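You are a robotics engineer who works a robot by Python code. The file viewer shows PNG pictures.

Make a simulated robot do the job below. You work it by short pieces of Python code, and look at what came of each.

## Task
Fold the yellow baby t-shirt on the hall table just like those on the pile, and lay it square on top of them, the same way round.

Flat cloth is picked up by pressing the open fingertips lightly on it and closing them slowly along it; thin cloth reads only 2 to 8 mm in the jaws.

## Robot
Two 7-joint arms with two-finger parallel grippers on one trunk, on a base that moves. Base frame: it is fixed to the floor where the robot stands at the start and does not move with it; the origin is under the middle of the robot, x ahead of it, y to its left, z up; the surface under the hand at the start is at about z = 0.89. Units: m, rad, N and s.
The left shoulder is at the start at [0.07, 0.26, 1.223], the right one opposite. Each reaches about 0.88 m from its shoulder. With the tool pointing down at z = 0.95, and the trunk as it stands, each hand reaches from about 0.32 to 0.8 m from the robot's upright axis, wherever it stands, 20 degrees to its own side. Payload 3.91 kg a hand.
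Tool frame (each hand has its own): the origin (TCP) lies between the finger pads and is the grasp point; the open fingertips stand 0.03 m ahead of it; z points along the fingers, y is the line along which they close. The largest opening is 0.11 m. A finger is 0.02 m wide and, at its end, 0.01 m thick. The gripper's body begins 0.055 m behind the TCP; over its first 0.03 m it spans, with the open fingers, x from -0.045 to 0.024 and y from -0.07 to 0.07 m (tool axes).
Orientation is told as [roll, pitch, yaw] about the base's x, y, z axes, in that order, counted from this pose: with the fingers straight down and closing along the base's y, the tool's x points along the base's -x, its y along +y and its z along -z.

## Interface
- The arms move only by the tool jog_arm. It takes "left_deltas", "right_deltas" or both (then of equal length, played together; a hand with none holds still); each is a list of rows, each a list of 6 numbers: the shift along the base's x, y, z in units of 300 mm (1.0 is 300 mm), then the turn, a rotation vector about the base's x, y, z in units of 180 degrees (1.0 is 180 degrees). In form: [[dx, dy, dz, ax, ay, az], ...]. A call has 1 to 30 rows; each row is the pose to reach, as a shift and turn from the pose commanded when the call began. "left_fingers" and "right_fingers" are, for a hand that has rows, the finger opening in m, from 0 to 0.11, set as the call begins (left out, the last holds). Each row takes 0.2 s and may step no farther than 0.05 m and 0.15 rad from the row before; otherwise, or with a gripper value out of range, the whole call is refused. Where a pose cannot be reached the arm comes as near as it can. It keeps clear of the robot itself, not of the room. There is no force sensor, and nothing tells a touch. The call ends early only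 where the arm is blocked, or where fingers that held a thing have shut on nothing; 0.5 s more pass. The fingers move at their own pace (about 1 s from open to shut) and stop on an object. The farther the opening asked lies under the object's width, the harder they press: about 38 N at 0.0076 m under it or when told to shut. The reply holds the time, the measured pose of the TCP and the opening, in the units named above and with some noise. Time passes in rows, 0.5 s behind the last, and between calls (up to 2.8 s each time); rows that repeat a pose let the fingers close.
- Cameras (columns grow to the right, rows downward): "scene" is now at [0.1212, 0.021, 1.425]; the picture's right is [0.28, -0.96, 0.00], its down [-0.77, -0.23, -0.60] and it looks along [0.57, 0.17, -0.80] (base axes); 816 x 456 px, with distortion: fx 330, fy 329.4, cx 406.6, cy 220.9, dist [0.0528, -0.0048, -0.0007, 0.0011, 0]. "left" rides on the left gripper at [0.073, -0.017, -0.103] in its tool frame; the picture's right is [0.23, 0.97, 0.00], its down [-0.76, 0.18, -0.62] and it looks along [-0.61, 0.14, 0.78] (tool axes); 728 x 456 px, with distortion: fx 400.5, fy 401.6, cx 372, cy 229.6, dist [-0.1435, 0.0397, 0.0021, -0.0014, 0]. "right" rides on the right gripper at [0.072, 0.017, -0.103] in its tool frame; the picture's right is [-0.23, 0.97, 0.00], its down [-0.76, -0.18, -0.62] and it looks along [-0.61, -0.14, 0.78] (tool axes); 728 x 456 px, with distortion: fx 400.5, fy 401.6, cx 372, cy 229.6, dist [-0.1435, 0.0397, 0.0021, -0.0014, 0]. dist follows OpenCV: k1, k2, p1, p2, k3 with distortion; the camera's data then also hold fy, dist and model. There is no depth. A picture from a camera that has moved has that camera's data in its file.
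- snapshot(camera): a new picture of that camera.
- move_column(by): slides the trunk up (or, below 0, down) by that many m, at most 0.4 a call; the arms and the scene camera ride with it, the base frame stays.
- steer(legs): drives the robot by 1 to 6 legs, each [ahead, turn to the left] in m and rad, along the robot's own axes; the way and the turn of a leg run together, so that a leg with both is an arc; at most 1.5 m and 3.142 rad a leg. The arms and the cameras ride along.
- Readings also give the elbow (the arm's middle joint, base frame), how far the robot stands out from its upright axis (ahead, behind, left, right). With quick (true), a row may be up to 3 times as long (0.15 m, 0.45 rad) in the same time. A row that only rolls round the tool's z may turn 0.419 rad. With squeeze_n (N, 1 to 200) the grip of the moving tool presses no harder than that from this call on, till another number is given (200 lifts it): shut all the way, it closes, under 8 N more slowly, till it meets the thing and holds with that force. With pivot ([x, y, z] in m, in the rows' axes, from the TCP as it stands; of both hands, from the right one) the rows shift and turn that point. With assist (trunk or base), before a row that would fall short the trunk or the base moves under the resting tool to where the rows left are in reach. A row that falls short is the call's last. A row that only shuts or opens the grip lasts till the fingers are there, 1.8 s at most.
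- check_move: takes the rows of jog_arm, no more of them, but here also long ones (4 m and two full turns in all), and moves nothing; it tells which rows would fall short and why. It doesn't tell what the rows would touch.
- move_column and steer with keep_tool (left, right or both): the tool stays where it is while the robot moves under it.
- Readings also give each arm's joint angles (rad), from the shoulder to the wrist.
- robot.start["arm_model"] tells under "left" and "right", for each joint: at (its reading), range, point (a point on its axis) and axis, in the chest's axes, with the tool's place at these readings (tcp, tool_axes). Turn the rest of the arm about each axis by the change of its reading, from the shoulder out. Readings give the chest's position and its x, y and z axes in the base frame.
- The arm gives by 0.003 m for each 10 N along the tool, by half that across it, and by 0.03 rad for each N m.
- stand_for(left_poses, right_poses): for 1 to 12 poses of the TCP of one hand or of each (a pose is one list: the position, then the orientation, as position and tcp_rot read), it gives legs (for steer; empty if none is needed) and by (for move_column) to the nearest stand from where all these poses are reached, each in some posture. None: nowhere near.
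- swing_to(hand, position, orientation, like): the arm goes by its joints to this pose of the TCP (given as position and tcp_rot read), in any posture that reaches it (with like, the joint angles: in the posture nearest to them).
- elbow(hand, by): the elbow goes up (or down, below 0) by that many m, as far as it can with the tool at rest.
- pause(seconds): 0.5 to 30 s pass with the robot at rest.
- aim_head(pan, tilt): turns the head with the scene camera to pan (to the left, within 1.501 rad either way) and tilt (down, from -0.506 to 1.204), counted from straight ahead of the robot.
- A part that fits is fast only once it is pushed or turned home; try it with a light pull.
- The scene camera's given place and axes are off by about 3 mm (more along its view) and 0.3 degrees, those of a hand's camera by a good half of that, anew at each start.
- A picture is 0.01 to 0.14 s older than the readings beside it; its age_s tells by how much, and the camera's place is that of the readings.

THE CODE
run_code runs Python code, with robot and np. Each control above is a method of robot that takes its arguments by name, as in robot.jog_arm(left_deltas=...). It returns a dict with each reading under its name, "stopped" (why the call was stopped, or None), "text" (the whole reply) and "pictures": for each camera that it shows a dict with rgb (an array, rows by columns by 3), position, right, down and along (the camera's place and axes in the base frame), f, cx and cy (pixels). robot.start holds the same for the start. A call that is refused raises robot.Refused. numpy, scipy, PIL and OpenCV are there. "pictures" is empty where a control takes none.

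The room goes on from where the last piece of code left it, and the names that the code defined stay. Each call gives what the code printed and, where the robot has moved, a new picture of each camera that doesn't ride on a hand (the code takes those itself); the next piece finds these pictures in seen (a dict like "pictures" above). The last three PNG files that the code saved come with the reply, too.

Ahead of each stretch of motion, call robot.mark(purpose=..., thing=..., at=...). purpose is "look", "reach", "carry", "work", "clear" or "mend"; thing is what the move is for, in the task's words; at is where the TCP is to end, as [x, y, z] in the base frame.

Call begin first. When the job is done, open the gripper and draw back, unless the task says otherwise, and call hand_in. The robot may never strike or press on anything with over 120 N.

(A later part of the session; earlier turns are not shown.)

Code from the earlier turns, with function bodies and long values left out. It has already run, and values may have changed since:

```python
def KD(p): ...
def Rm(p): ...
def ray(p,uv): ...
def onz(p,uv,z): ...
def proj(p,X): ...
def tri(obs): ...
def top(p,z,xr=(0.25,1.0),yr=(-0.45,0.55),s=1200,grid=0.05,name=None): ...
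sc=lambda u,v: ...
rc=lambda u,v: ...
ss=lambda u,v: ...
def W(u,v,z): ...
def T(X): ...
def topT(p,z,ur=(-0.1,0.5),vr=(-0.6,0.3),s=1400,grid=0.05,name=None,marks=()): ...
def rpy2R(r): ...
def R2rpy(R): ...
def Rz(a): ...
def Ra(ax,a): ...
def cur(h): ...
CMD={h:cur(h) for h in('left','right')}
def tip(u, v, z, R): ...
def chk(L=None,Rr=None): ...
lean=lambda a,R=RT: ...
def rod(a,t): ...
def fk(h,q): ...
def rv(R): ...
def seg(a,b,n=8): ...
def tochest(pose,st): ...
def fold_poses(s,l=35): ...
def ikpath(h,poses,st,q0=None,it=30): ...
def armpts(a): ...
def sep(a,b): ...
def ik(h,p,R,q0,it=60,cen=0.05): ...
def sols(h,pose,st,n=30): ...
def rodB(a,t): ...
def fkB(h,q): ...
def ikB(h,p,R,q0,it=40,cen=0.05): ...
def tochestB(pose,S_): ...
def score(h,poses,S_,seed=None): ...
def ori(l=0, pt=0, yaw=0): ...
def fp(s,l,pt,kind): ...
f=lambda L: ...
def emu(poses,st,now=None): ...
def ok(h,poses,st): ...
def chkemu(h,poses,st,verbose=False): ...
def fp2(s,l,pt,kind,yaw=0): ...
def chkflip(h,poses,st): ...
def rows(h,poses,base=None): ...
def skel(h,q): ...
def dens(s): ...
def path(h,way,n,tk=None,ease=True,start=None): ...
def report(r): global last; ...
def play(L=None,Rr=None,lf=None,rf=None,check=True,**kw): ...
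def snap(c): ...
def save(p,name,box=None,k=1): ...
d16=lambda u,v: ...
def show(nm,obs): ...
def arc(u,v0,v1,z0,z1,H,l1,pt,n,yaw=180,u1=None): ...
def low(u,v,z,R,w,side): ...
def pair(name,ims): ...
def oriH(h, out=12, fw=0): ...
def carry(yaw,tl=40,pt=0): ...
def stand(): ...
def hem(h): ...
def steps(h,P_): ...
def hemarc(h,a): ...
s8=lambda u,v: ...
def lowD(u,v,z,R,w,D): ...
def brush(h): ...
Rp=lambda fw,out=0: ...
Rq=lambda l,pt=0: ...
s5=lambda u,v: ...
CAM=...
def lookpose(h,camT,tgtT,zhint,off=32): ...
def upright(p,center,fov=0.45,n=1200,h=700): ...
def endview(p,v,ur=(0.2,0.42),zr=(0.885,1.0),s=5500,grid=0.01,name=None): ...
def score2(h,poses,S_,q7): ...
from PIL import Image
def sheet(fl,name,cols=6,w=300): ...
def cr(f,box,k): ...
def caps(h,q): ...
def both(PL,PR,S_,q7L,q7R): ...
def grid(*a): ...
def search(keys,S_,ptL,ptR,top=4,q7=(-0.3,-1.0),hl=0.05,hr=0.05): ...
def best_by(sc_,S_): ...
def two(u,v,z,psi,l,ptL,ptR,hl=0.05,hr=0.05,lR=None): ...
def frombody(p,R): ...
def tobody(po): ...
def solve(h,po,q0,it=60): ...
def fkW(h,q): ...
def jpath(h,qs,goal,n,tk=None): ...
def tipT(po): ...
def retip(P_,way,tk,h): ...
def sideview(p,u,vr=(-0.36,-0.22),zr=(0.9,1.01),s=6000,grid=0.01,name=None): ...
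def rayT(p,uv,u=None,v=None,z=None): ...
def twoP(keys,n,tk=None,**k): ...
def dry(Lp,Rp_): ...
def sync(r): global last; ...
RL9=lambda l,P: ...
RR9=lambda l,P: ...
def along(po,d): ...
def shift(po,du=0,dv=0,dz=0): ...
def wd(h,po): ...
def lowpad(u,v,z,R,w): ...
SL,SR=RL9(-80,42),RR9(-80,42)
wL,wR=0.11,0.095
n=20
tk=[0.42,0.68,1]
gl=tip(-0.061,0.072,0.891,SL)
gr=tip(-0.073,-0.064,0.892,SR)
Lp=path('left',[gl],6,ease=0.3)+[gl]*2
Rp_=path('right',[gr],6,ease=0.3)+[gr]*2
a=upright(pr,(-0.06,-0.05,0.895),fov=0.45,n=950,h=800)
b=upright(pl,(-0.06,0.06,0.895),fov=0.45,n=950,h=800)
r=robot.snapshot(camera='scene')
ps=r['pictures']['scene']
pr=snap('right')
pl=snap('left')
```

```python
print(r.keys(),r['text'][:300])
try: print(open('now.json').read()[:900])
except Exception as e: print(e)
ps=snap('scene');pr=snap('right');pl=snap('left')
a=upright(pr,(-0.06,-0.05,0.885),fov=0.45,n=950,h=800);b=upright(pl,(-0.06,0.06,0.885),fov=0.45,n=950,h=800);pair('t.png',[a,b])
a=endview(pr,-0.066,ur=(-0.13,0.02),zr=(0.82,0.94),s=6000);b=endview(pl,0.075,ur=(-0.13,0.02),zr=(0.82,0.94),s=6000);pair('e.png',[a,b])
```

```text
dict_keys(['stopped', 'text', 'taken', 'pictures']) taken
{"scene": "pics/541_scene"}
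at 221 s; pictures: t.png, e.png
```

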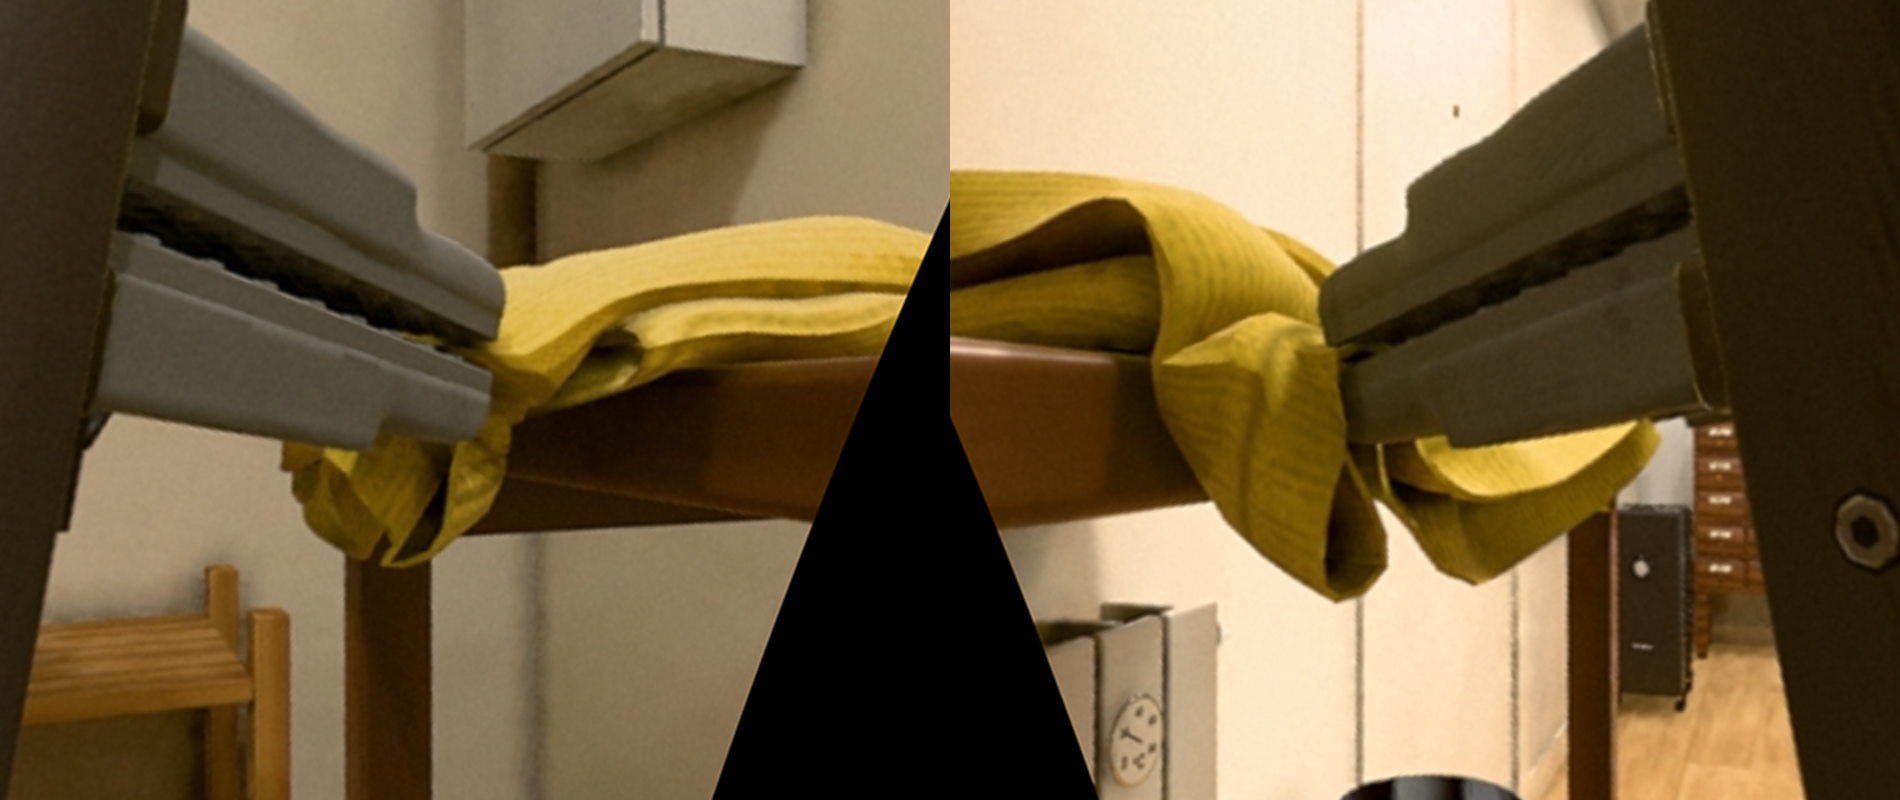

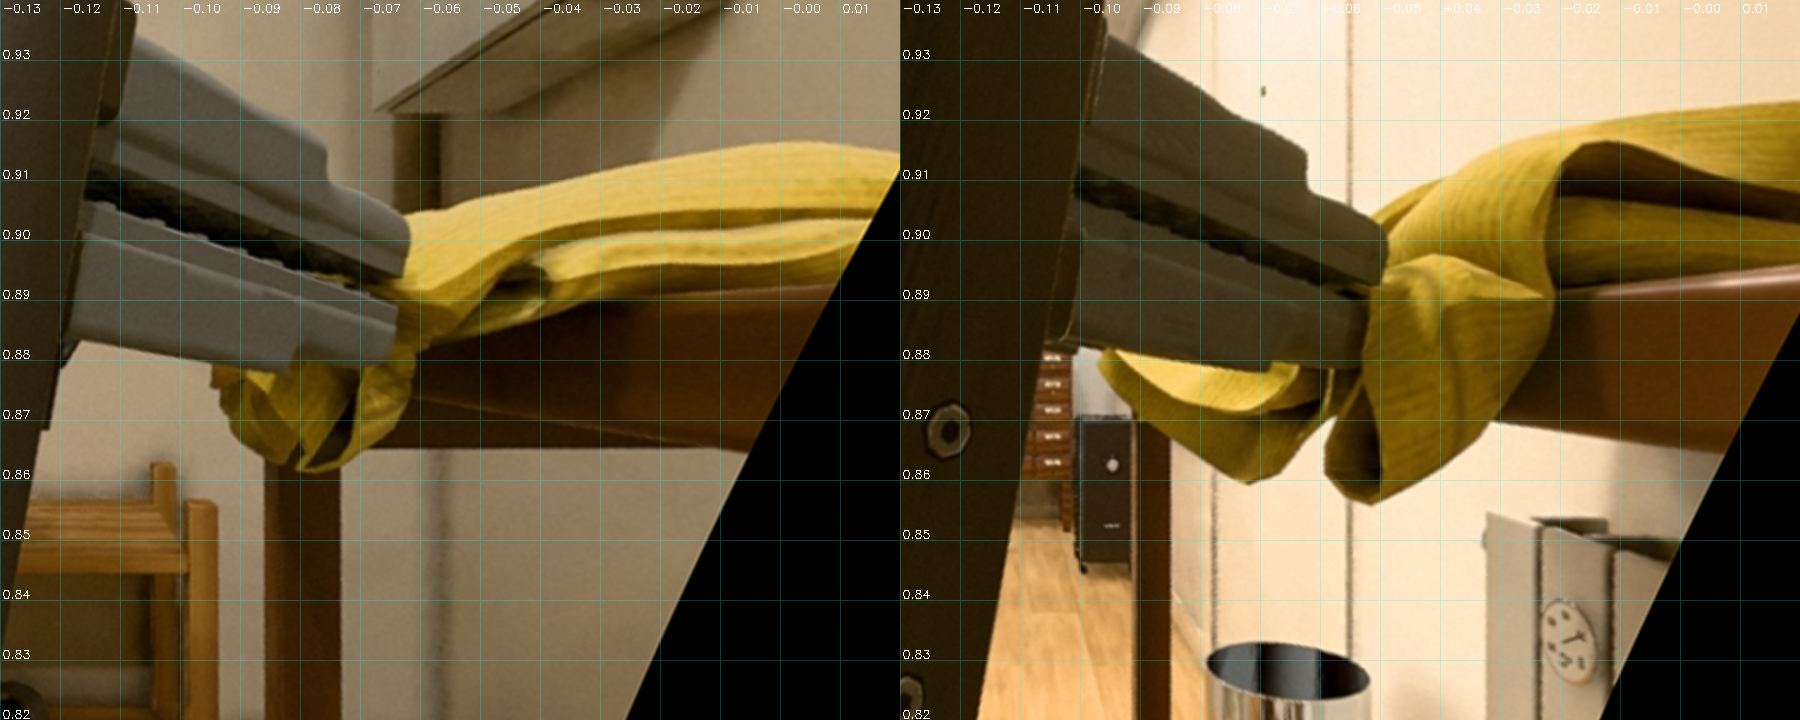

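```python
Lp=path('left',[tip(-0.052,0.072,0.93,RL9(-68,44)),tip(-0.02,0.072,0.985,RL9(-45,46))],9,ease=0.6)
Rp_=path('right',[tip(-0.060,-0.066,0.93,RR9(-68,44)),tip(-0.026,-0.068,0.985,RR9(-45,46))],9,ease=0.6)
robot.mark(purpose='mend',thing='hem of the yellow baby t-shirt',at=[float(x) for x in tip(0.25,0.08,0.92,RL9(5,45))[0]])
play(Lp,Rp_)
ps=snap('scene');pr=snap('right');pl=snap('left')
save(pr,'r.png',None,1.4);save(pl,'l.png',None,1.4)
save(ps,'s.png',(310,180,460,310),8)
```

```text
t=223.2 stopped=None
  left tipT [-0.0194  0.0714  0.9842] w 0.0022 err_mm [ 0.5 -0.6 -0.8] rot_err 0.005 q [ 1.09  0.95 -1.96  2.42  0.26 -0.68  0.01]
  right tipT [-0.0252 -0.0686  0.9843] w 0.0029 err_mm [ 0.9 -0.7 -0.7] rot_err 0.004 q [ 0.65  0.77 -1.19  2.36 -0.42 -0.7   0.17]
at 223 s; pictures: scene, r.png, l.png, s.png
```

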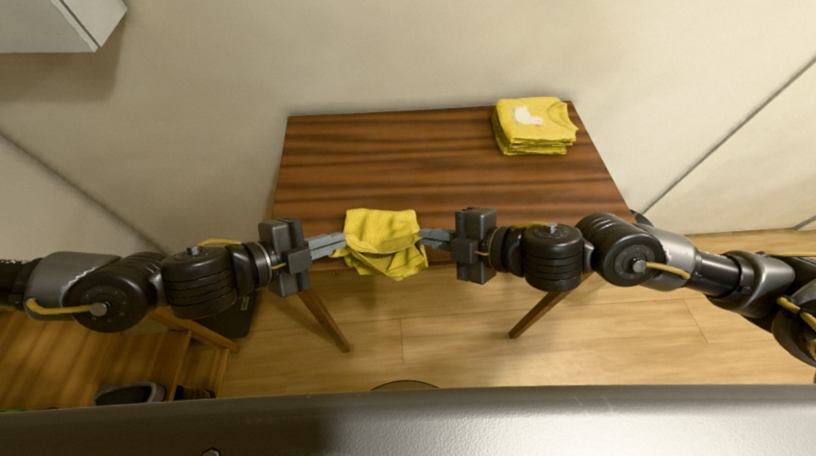

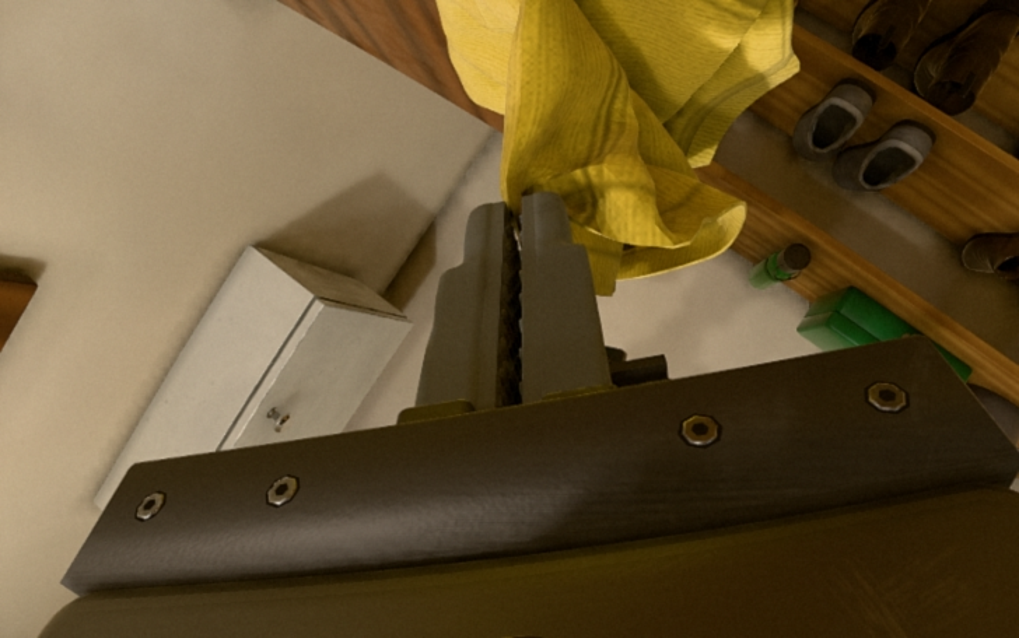

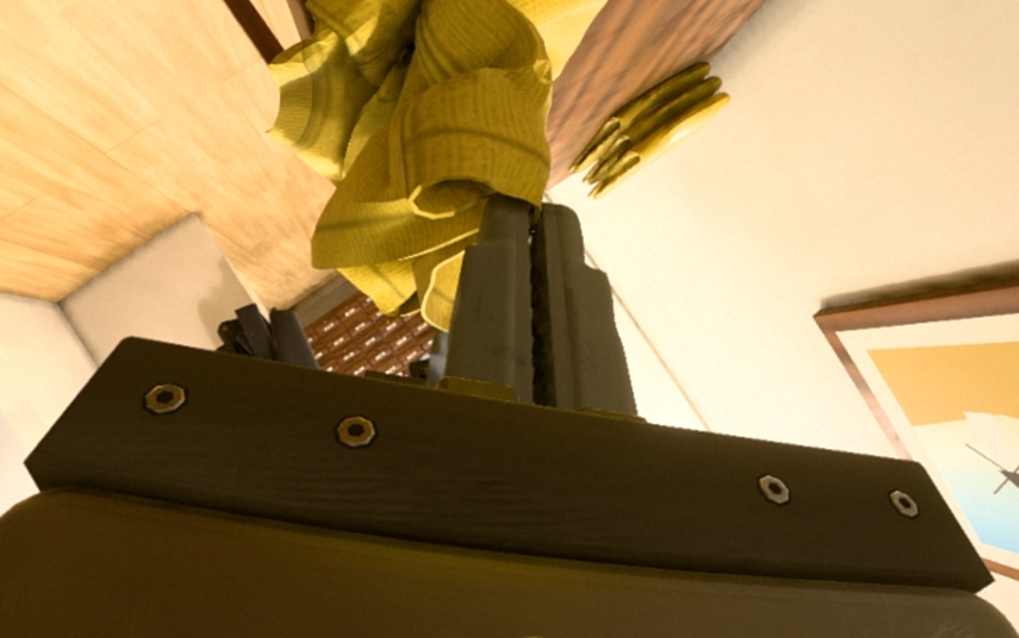

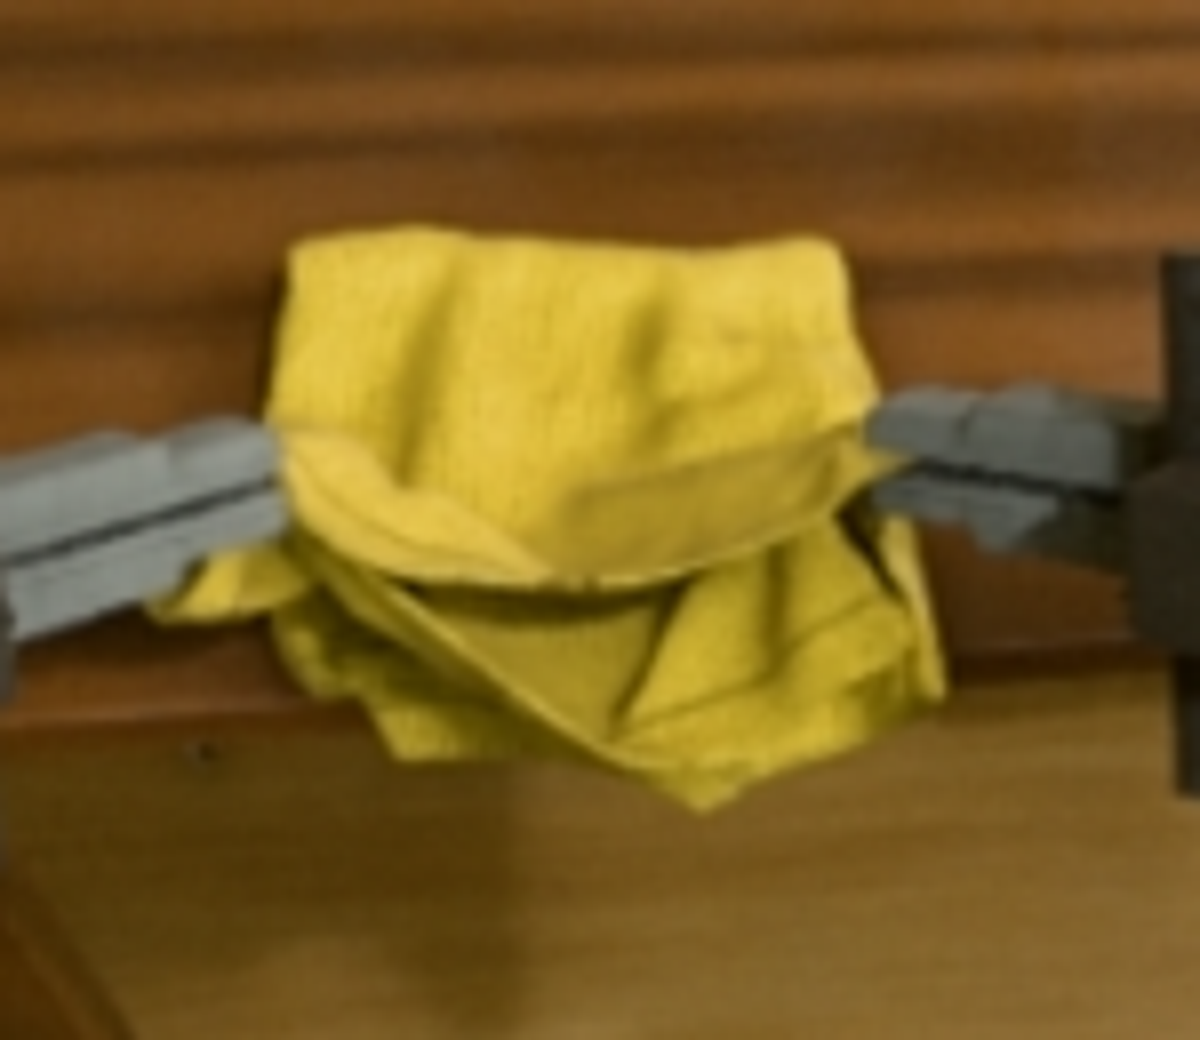

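```python
for l1 in(15,8,0):
    Lp=path('left',[tip(0.07,0.078,1.03,RL9(-22,44)),tip(0.175,0.08,0.995,RL9(-4,40)),tip(0.252,0.08,0.912,RL9(l1,38))],16,ease=0.6)
    Rp_=path('right',[tip(0.066,-0.076,1.03,RR9(-22,44)),tip(0.172,-0.079,0.995,RR9(-4,40)),tip(0.252,-0.079,0.912,RR9(l1,38))],16,ease=0.6)
    if dry(Lp,Rp_): break
play(Lp,Rp_,check=False)
ps=snap('scene');pr=snap('right');pl=snap('left')
save(pr,'r.png',None,1.4);save(pl,'l.png',None,1.4)
topT(ps,0.897,ur=(-0.12,0.34),vr=(-0.2,0.2),s=2400,grid=0.02,name='t.png')
```

```text
(np.float64(0.034), np.float64(0.087)) (np.float64(0.034), np.float64(0.087)) right hand would fall short: row 15, 16 (row 15: the arm is stretched; short by 0.006 m and 0.017 rad; the last pose is in reach with the trunk moved by -0.1 m; with assist the robot looks for a place from which the rows are in reach)
(np.float64(0.033), np.float64(0.092)) (np.float64(0.033), np.float64(0.092)) right hand would fall short: row 16 (row 16: the arm is stretched; short by 0.004 m and 0.0 rad; the last pose is in reach with the trunk moved by -0.05 m; with assist the robot looks for a place from which the rows are in reach)
(np.float64(0.033), np.float64(0.102)) (np.float64(0.033), np.float64(0.102)) every row is in reach
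t=227.7 stopped=None
  left tipT [0.2525 0.08   0.9122] w 0.0024 err_mm [0.5 0.1 0.2] rot_err 0.004 q [ 1.47  0.3  -2.12  0.87 -0.48  0.72  1.01]
  right tipT [ 0.2524 -0.0794  0.9116] w 0.0029 err_mm [ 0.4 -0.5 -0.4] rot_err 0.004 q [ 1.37 -0.06 -2.07  0.29 -0.76  0.96  0.72]
at 228 s; pictures: scene, r.png, l.png, t.png
```

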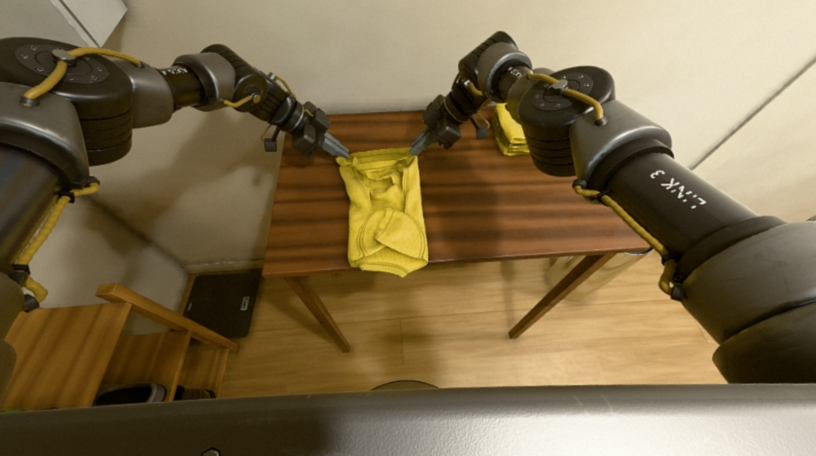

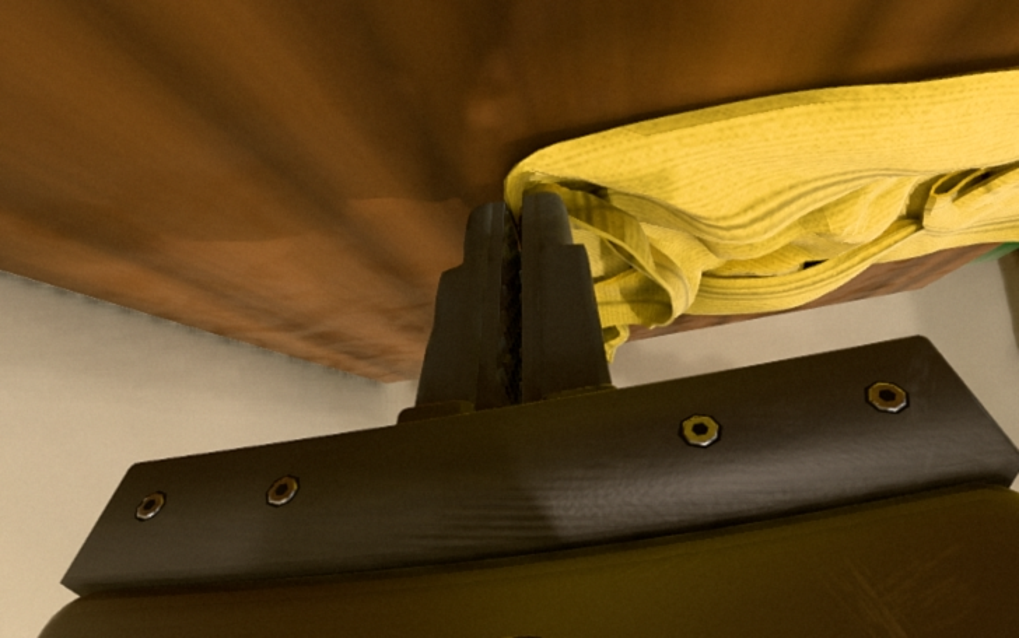

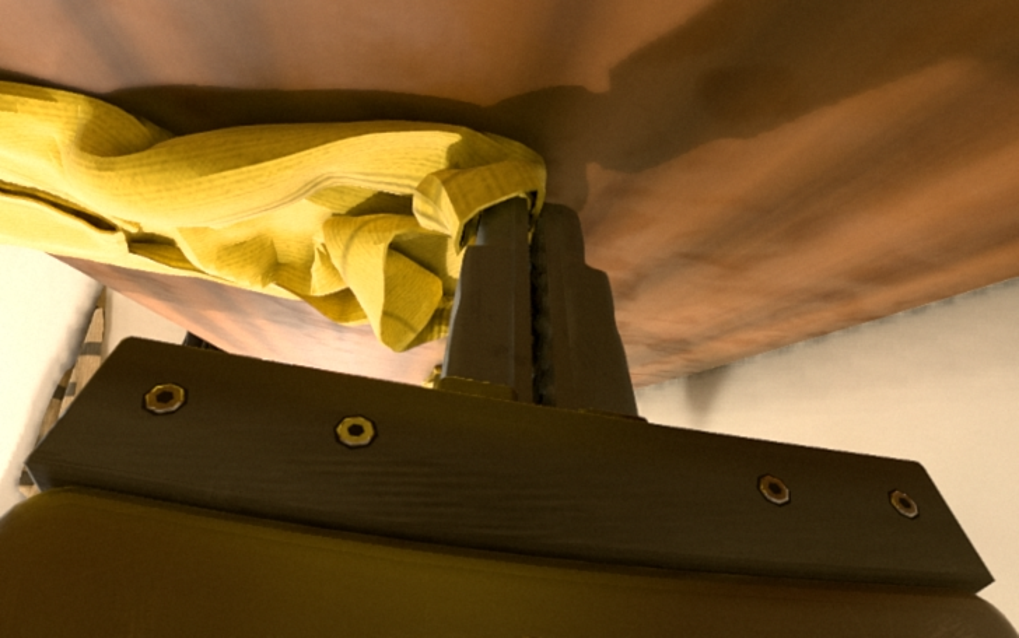

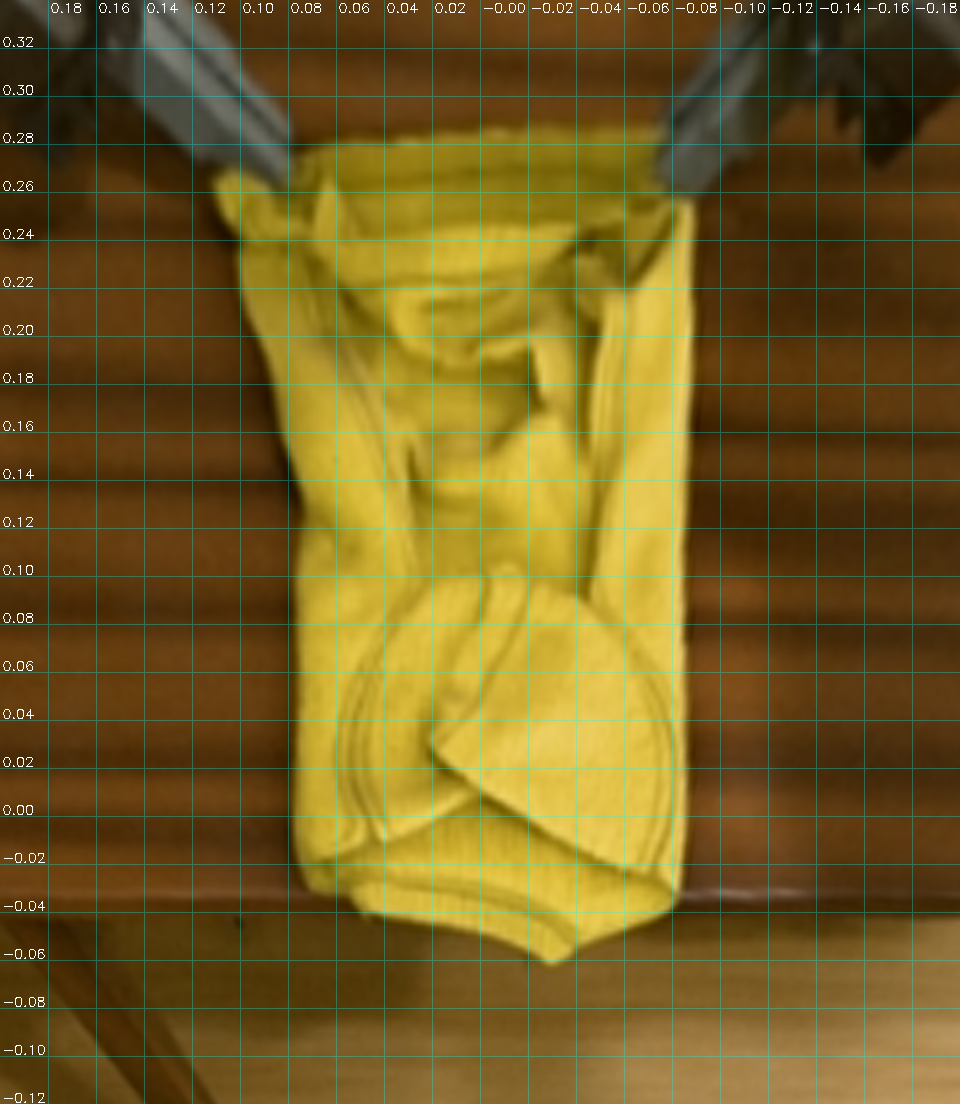

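```python
keep=dict(CMD)
r=robot.steer(legs=[[0.075,0.03]],keep_tool='both');sync(r)
cL,cR=CMD['left'],CMD['right']
RFL,RFR=ori(-8,12,180),ori(8,12,180)
n=20;tk=[0.15,0.33,0.55,1]
Lp=path('left',[shift(cL,0.008,0,0),tip(0.285,0.078,0.908,RL9(6,36)),tip(0.315,0.085,0.925,RL9(8,32)),tip(0.24,0.125,1.0,Rz(np.radians(20))@RFL)],n,tk,ease=0.5)
Rp_=path('right',[shift(cR,0.008,0,0),tip(0.285,-0.077,0.908,RR9(6,36)),tip(0.315,-0.08,0.925,RR9(8,32)),tip(0.24,-0.11,1.0,Rz(np.radians(-20))@RFR)],n,tk,ease=0.5)
dry(Lp,Rp_)
for h,P_ in(('left',Lp),('right',Rp_)): print([tuple(T(p+R@CAM[h][0]).round(3).tolist()) for p,R in P_[3::4]])
```

```text
t=233.5 stopped=None
  left tipT [0.2534 0.0797 0.9118] w 0.0024 err_mm [0. 0. 0.] rot_err 0.000 q [ 1.51  0.45 -2.08  1.3  -0.47  0.46  1.08]
  right tipT [ 0.2538 -0.0791  0.9115] w 0.0029 err_mm [0. 0. 0.] rot_err 0.000 q [ 1.06  0.24 -0.87  0.92 -1.39 -0.12  0.39]
stand [-0.36  -0.012 -0.016  0.078]
(np.float64(0.016), np.float64(0.188)) (np.float64(0.016), np.float64(0.189)) every row is in reach
[(0.244, 0.219, 0.972), (0.282, 0.215, 0.976), (0.31, 0.218, 1.015), (0.311, 0.207, 1.078), (0.268, 0.175, 1.141)]
[(0.246, -0.218, 0.972), (0.282, -0.213, 0.977), (0.311, -0.21, 1.016), (0.311, -0.196, 1.078), (0.268, -0.159, 1.141)]
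at 234 s; pictures: scene
```

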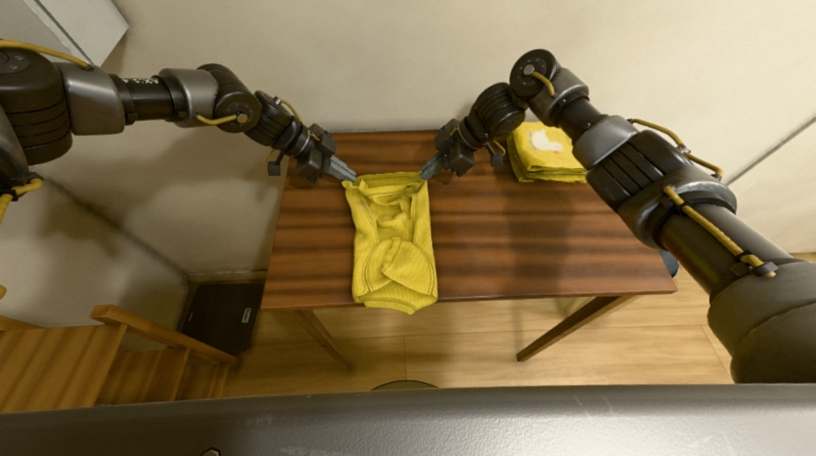

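```python
n=24;tk=[0.13,0.28,0.45,1]
Lp=path('left',[shift(cL,0.008,0,0),tip(0.285,0.078,0.908,RL9(6,36)),tip(0.312,0.085,0.925,RL9(8,32)),tip(0.24,0.125,0.985,Rz(np.radians(20))@RFL)],n,tk,ease=0.5)
Rp_=path('right',[shift(cR,0.008,0,0),tip(0.285,-0.077,0.908,RR9(6,36)),tip(0.312,-0.08,0.925,RR9(8,32)),tip(0.24,-0.11,0.985,Rz(np.radians(-20))@RFR)],n,tk,ease=0.5)
robot.mark(purpose='mend',thing='hem corners of the yellow baby t-shirt',at=[float(x) for x in Lp[-1][0]])
if dry(Lp,Rp_):
    play(Lp,Rp_,lf=0.03,rf=0.03,squeeze_n=200,check=False)
    ps=snap('scene');pr=snap('right');pl=snap('left')
    save(pr,'r.png',None,1.6);save(pl,'l.png',None,1.6)
    topT(ps,0.897,ur=(-0.1,0.34),vr=(-0.18,0.18),s=2500,grid=0.02,name='t.png')
```

```text
(np.float64(0.012), np.float64(0.136)) (np.float64(0.012), np.float64(0.138)) every row is in reach
t=239.5 stopped=None
  left tipT [0.2398 0.125  0.9854] w 0.0303 err_mm [-0.3 -0.   0.3] rot_err 0.006 q [ 1.84  0.3  -2.17  1.68 -0.93 -0.03  0.18]
  right tipT [ 0.24   -0.1095  0.9854] w 0.0299 err_mm [0.  0.5 0.4] rot_err 0.006 q [ 1.8   0.17 -2.11  1.57 -0.97  0.    0.18]
at 239 s; pictures: scene, r.png, l.png, t.png
```

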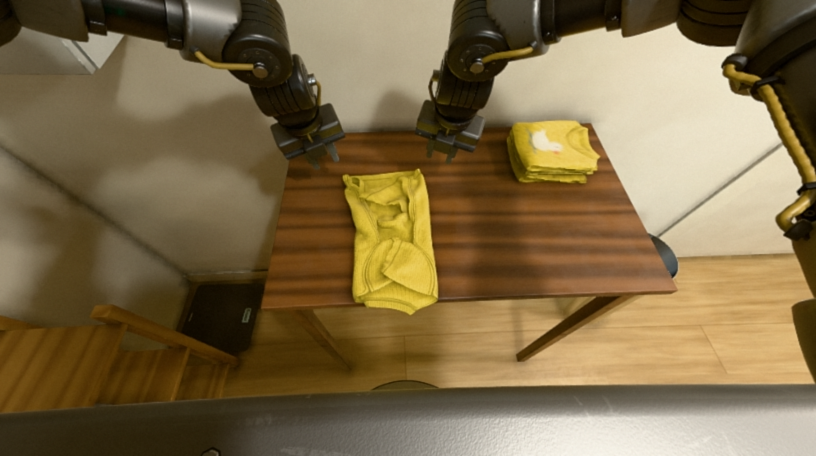

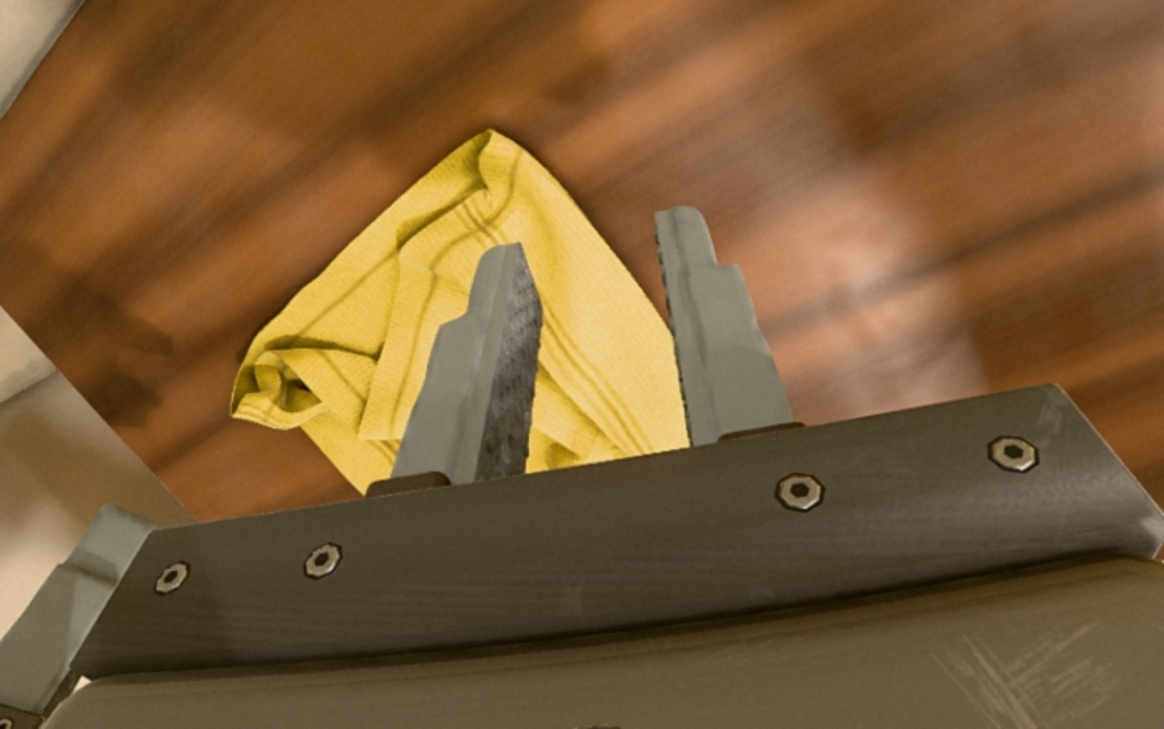

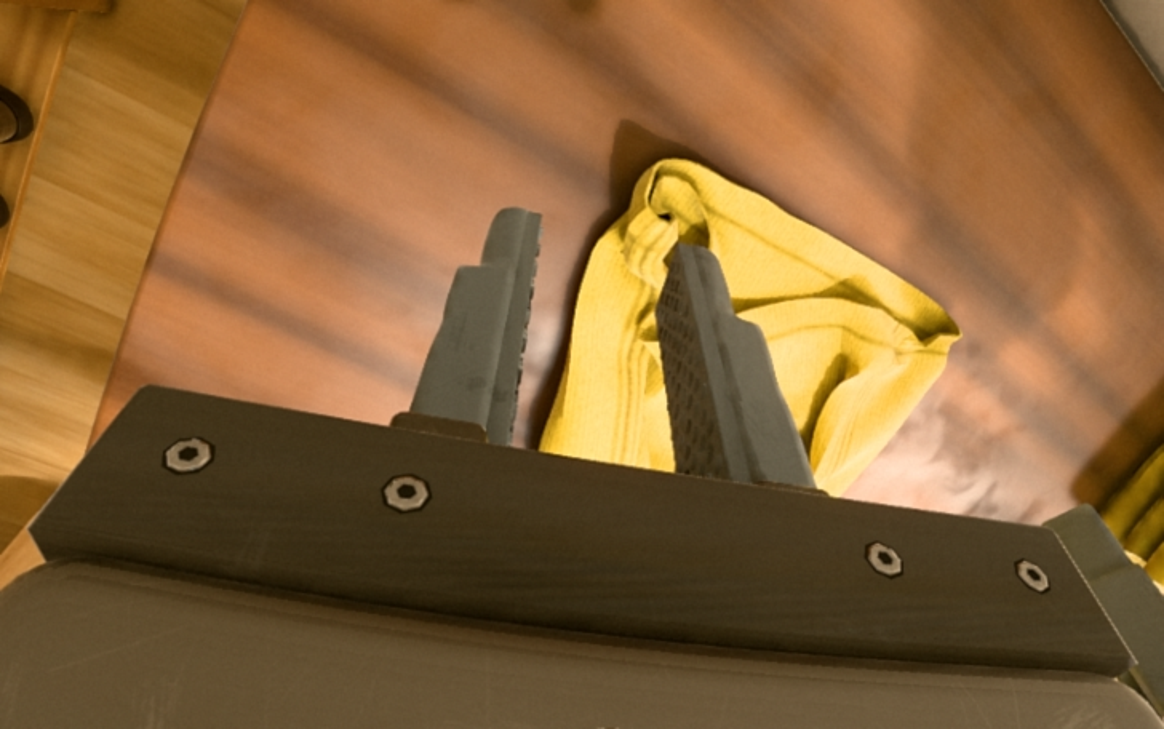

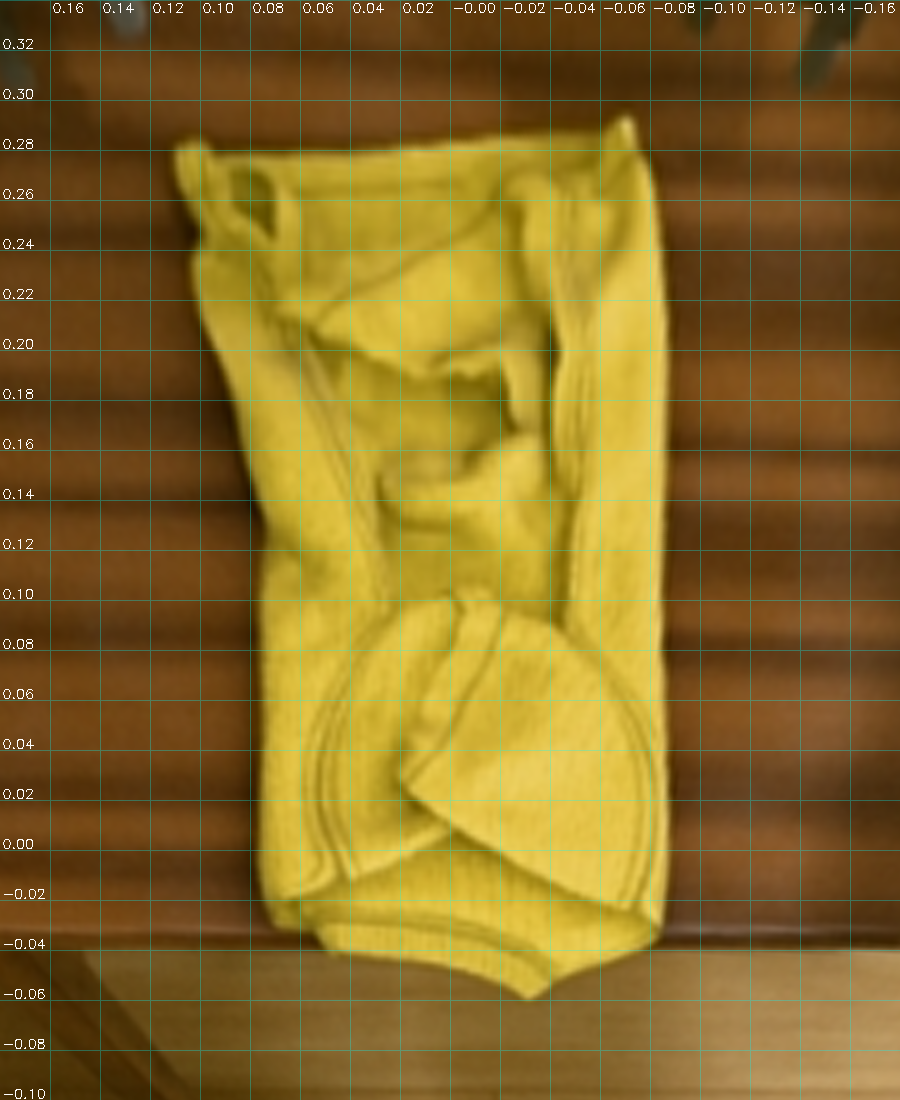

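```python
topT(pr,0.902,ur=(0.12,0.31),vr=(-0.11,0.14),s=6000,grid=0.02,name='r.png')
topT(pl,0.902,ur=(0.12,0.31),vr=(-0.11,0.14),s=6000,grid=0.02,name='l.png')
a=cr_=None
a=np.array(Image.fromarray(pr['rgb'][60:330,125:425]).resize((900,810),Image.BICUBIC));b=np.array(Image.fromarray(pl['rgb'][70:340,320:620]).resize((900,810),Image.BICUBIC));pair('t.png',[a,b])
```

```text
at 239 s; pictures: r.png, l.png, t.png
```

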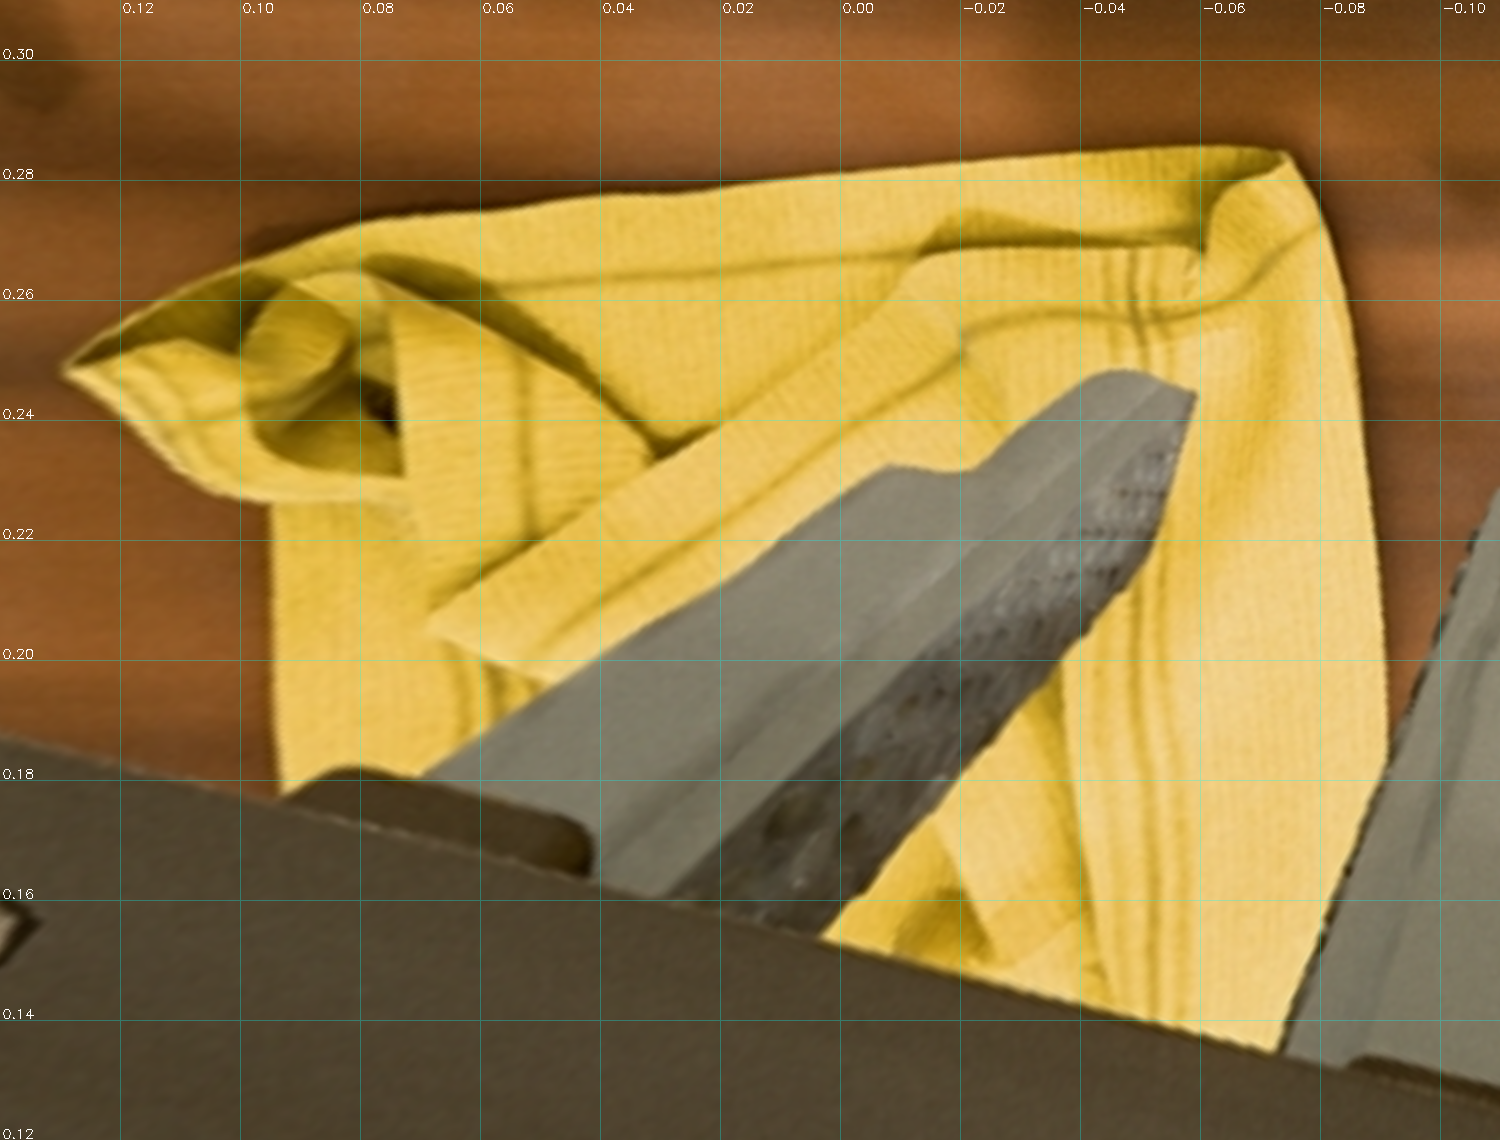

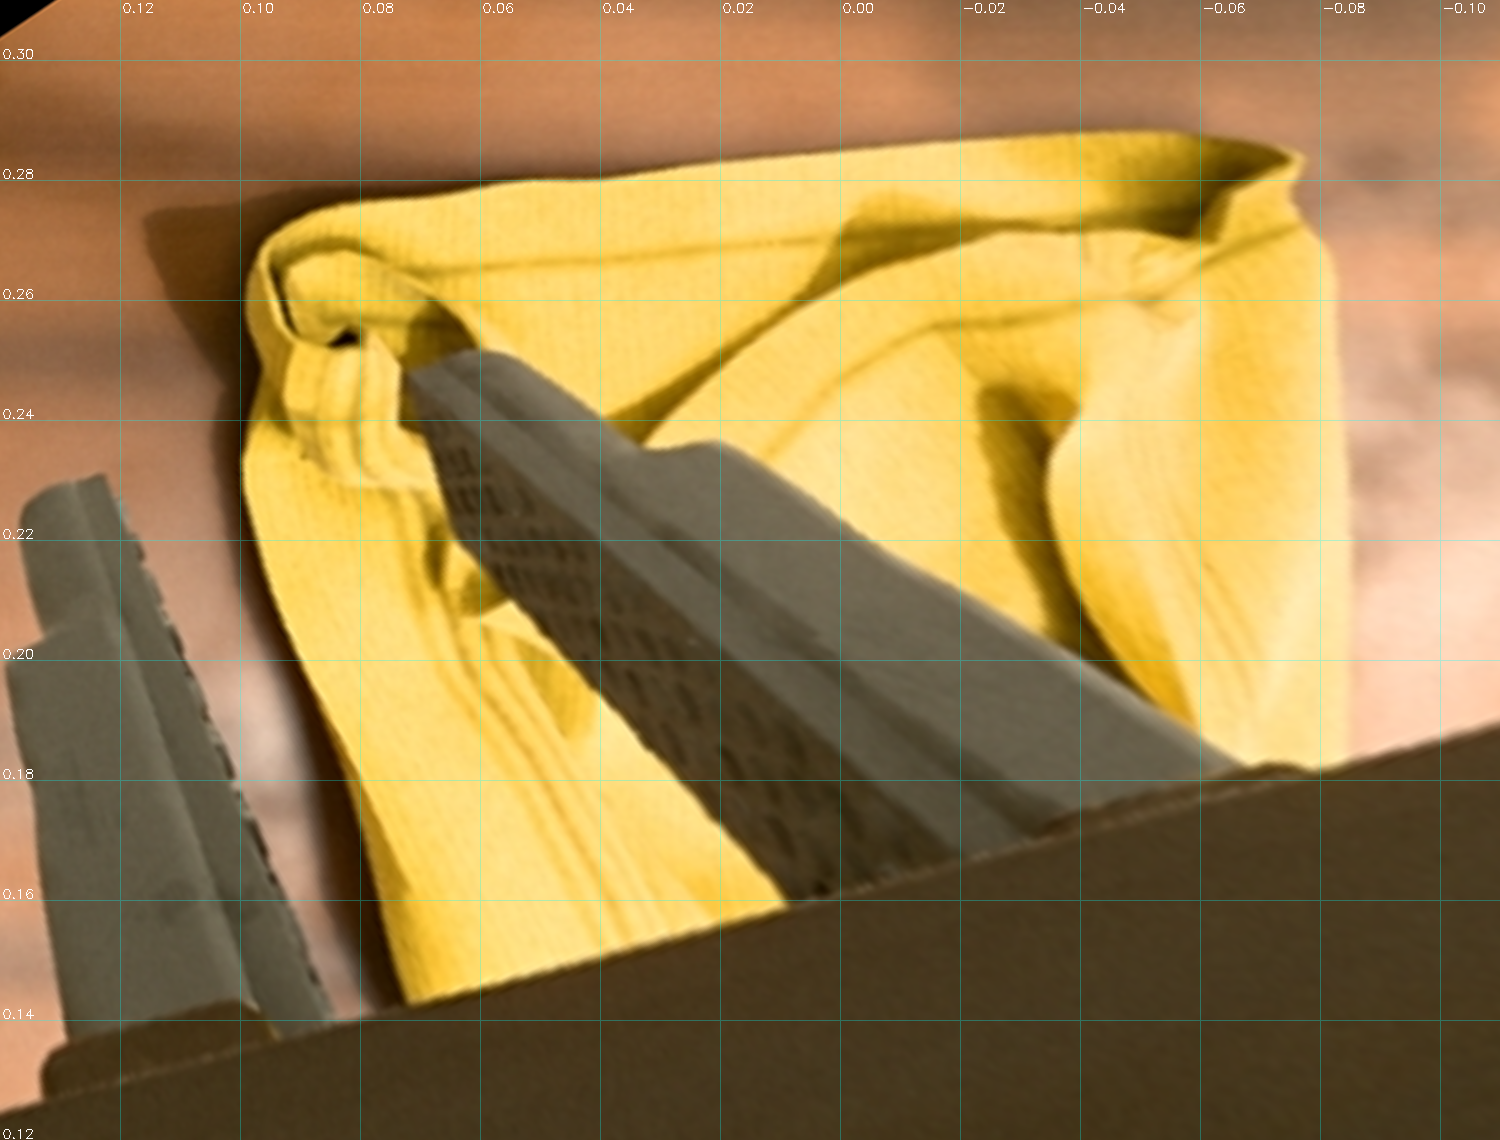

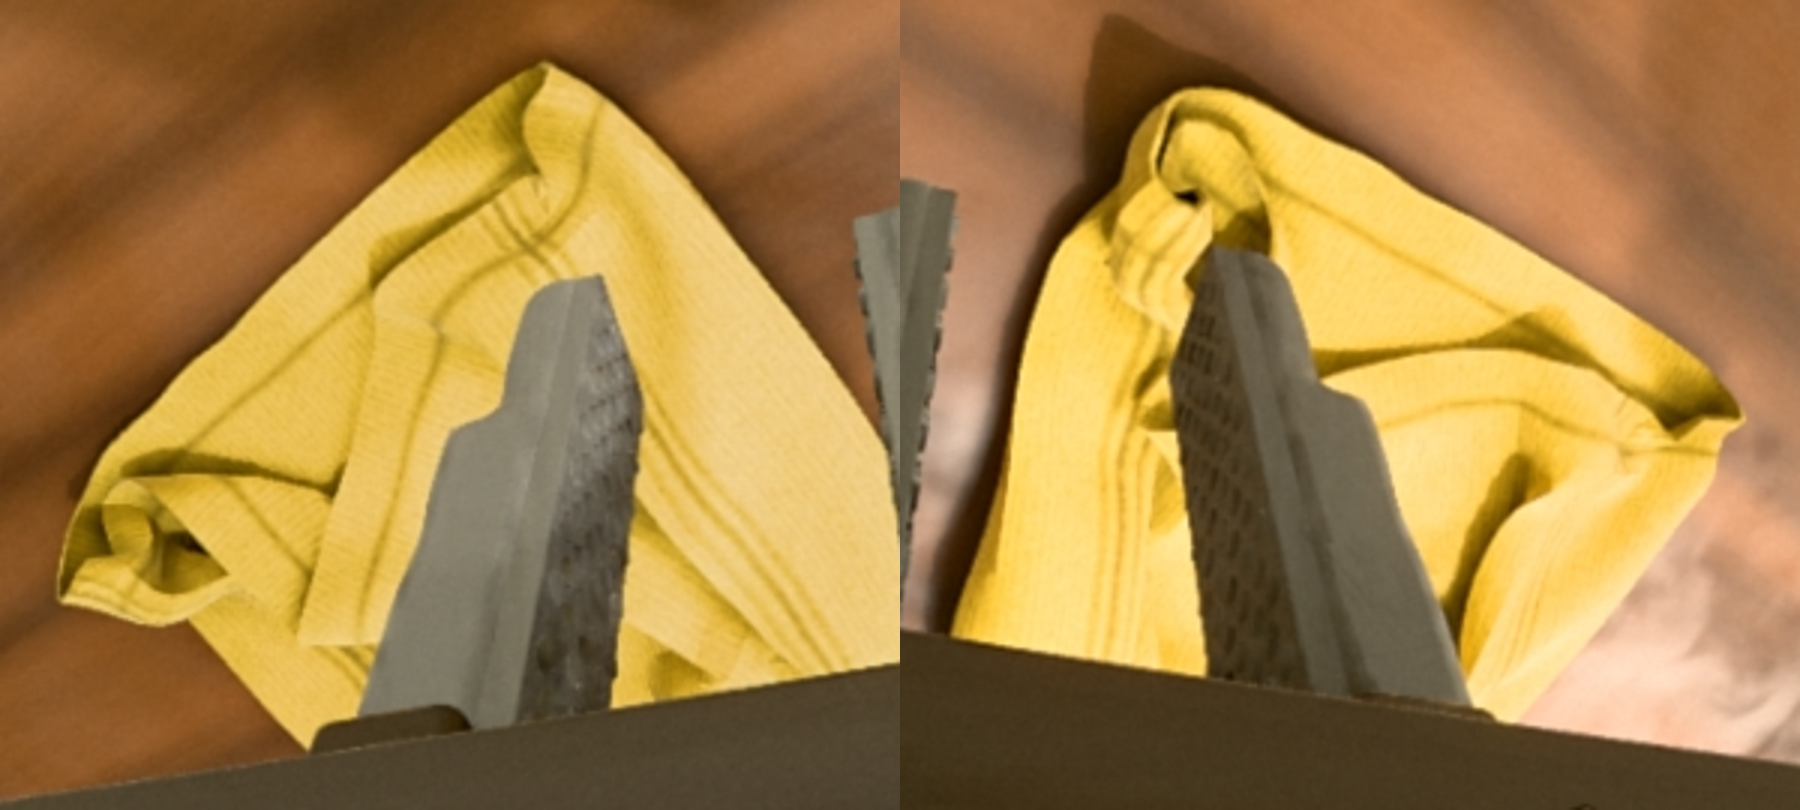

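```python
def triP(obs):
    X,res=tri([(p,tuple(proj(p,W(*x)[None])[0])) for p,x in obs]);return T(X).round(4),[np.round(r_,1).tolist() for r_ in res]
print('L seam top',triP([(pr,(0.2505,0.122,0.902)),(pl,(0.2515,0.084,0.902))]))
print('L curl peak',triP([(pr,(0.248,0.129,0.902)),(pl,(0.2545,0.0915,0.902))]))
print('L seam stitch',triP([(pr,(0.2415,0.114,0.902)),(pl,(0.2395,0.083,0.902))]))
print('L back crest',triP([(pr,(0.253,0.110,0.902)),(pl,(0.254,0.0785,0.902))]))
print('R seam top',triP([(pr,(0.269,-0.049,0.902)),(pl,(0.2715,-0.048,0.902))]))
print('R corner',triP([(pr,(0.2835,-0.0745,0.902)),(pl,(0.2835,-0.0775,0.902))]))
print('back Z corner',triP([(pr,(0.2055,0.068,0.902)),(pl,(0.206,0.061,0.902))]))
print('R flap crest',triP([(pr,(0.20,-0.037,0.902)),(pl,(0.202,-0.044,0.902))]))
```

```text
L seam top (array([0.2528, 0.0932, 0.925 ]), [[-0.4, -0.5], [-0.5, 0.8]])
L curl peak (array([0.253 , 0.0998, 0.9247]), [[-2.5, -3.2], [-2.9, 4.8]])
L seam stitch (array([0.2429, 0.0909, 0.9212]), [[0.7, 1.0], [0.8, -1.4]])
L back crest (array([0.2548, 0.0868, 0.9214]), [[-0.4, -0.5], [-0.5, 0.7]])
R seam top (array([ 0.2702, -0.0486,  0.9013]), [[-1.2, -1.7], [-1.1, 1.4]])
R corner (array([ 0.2834, -0.0752,  0.904 ]), [[0.0, 0.0], [-0.0, -0.0]])
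back Z corner (array([0.207 , 0.0633, 0.9066]), [[-0.2, -0.3], [-0.2, 0.3]])
R flap crest (array([ 0.2024, -0.0397,  0.9067]), [[-0.7, -1.3], [-0.6, 1.1]])
at 239 s; pictures: none, as the robot has not moved
```

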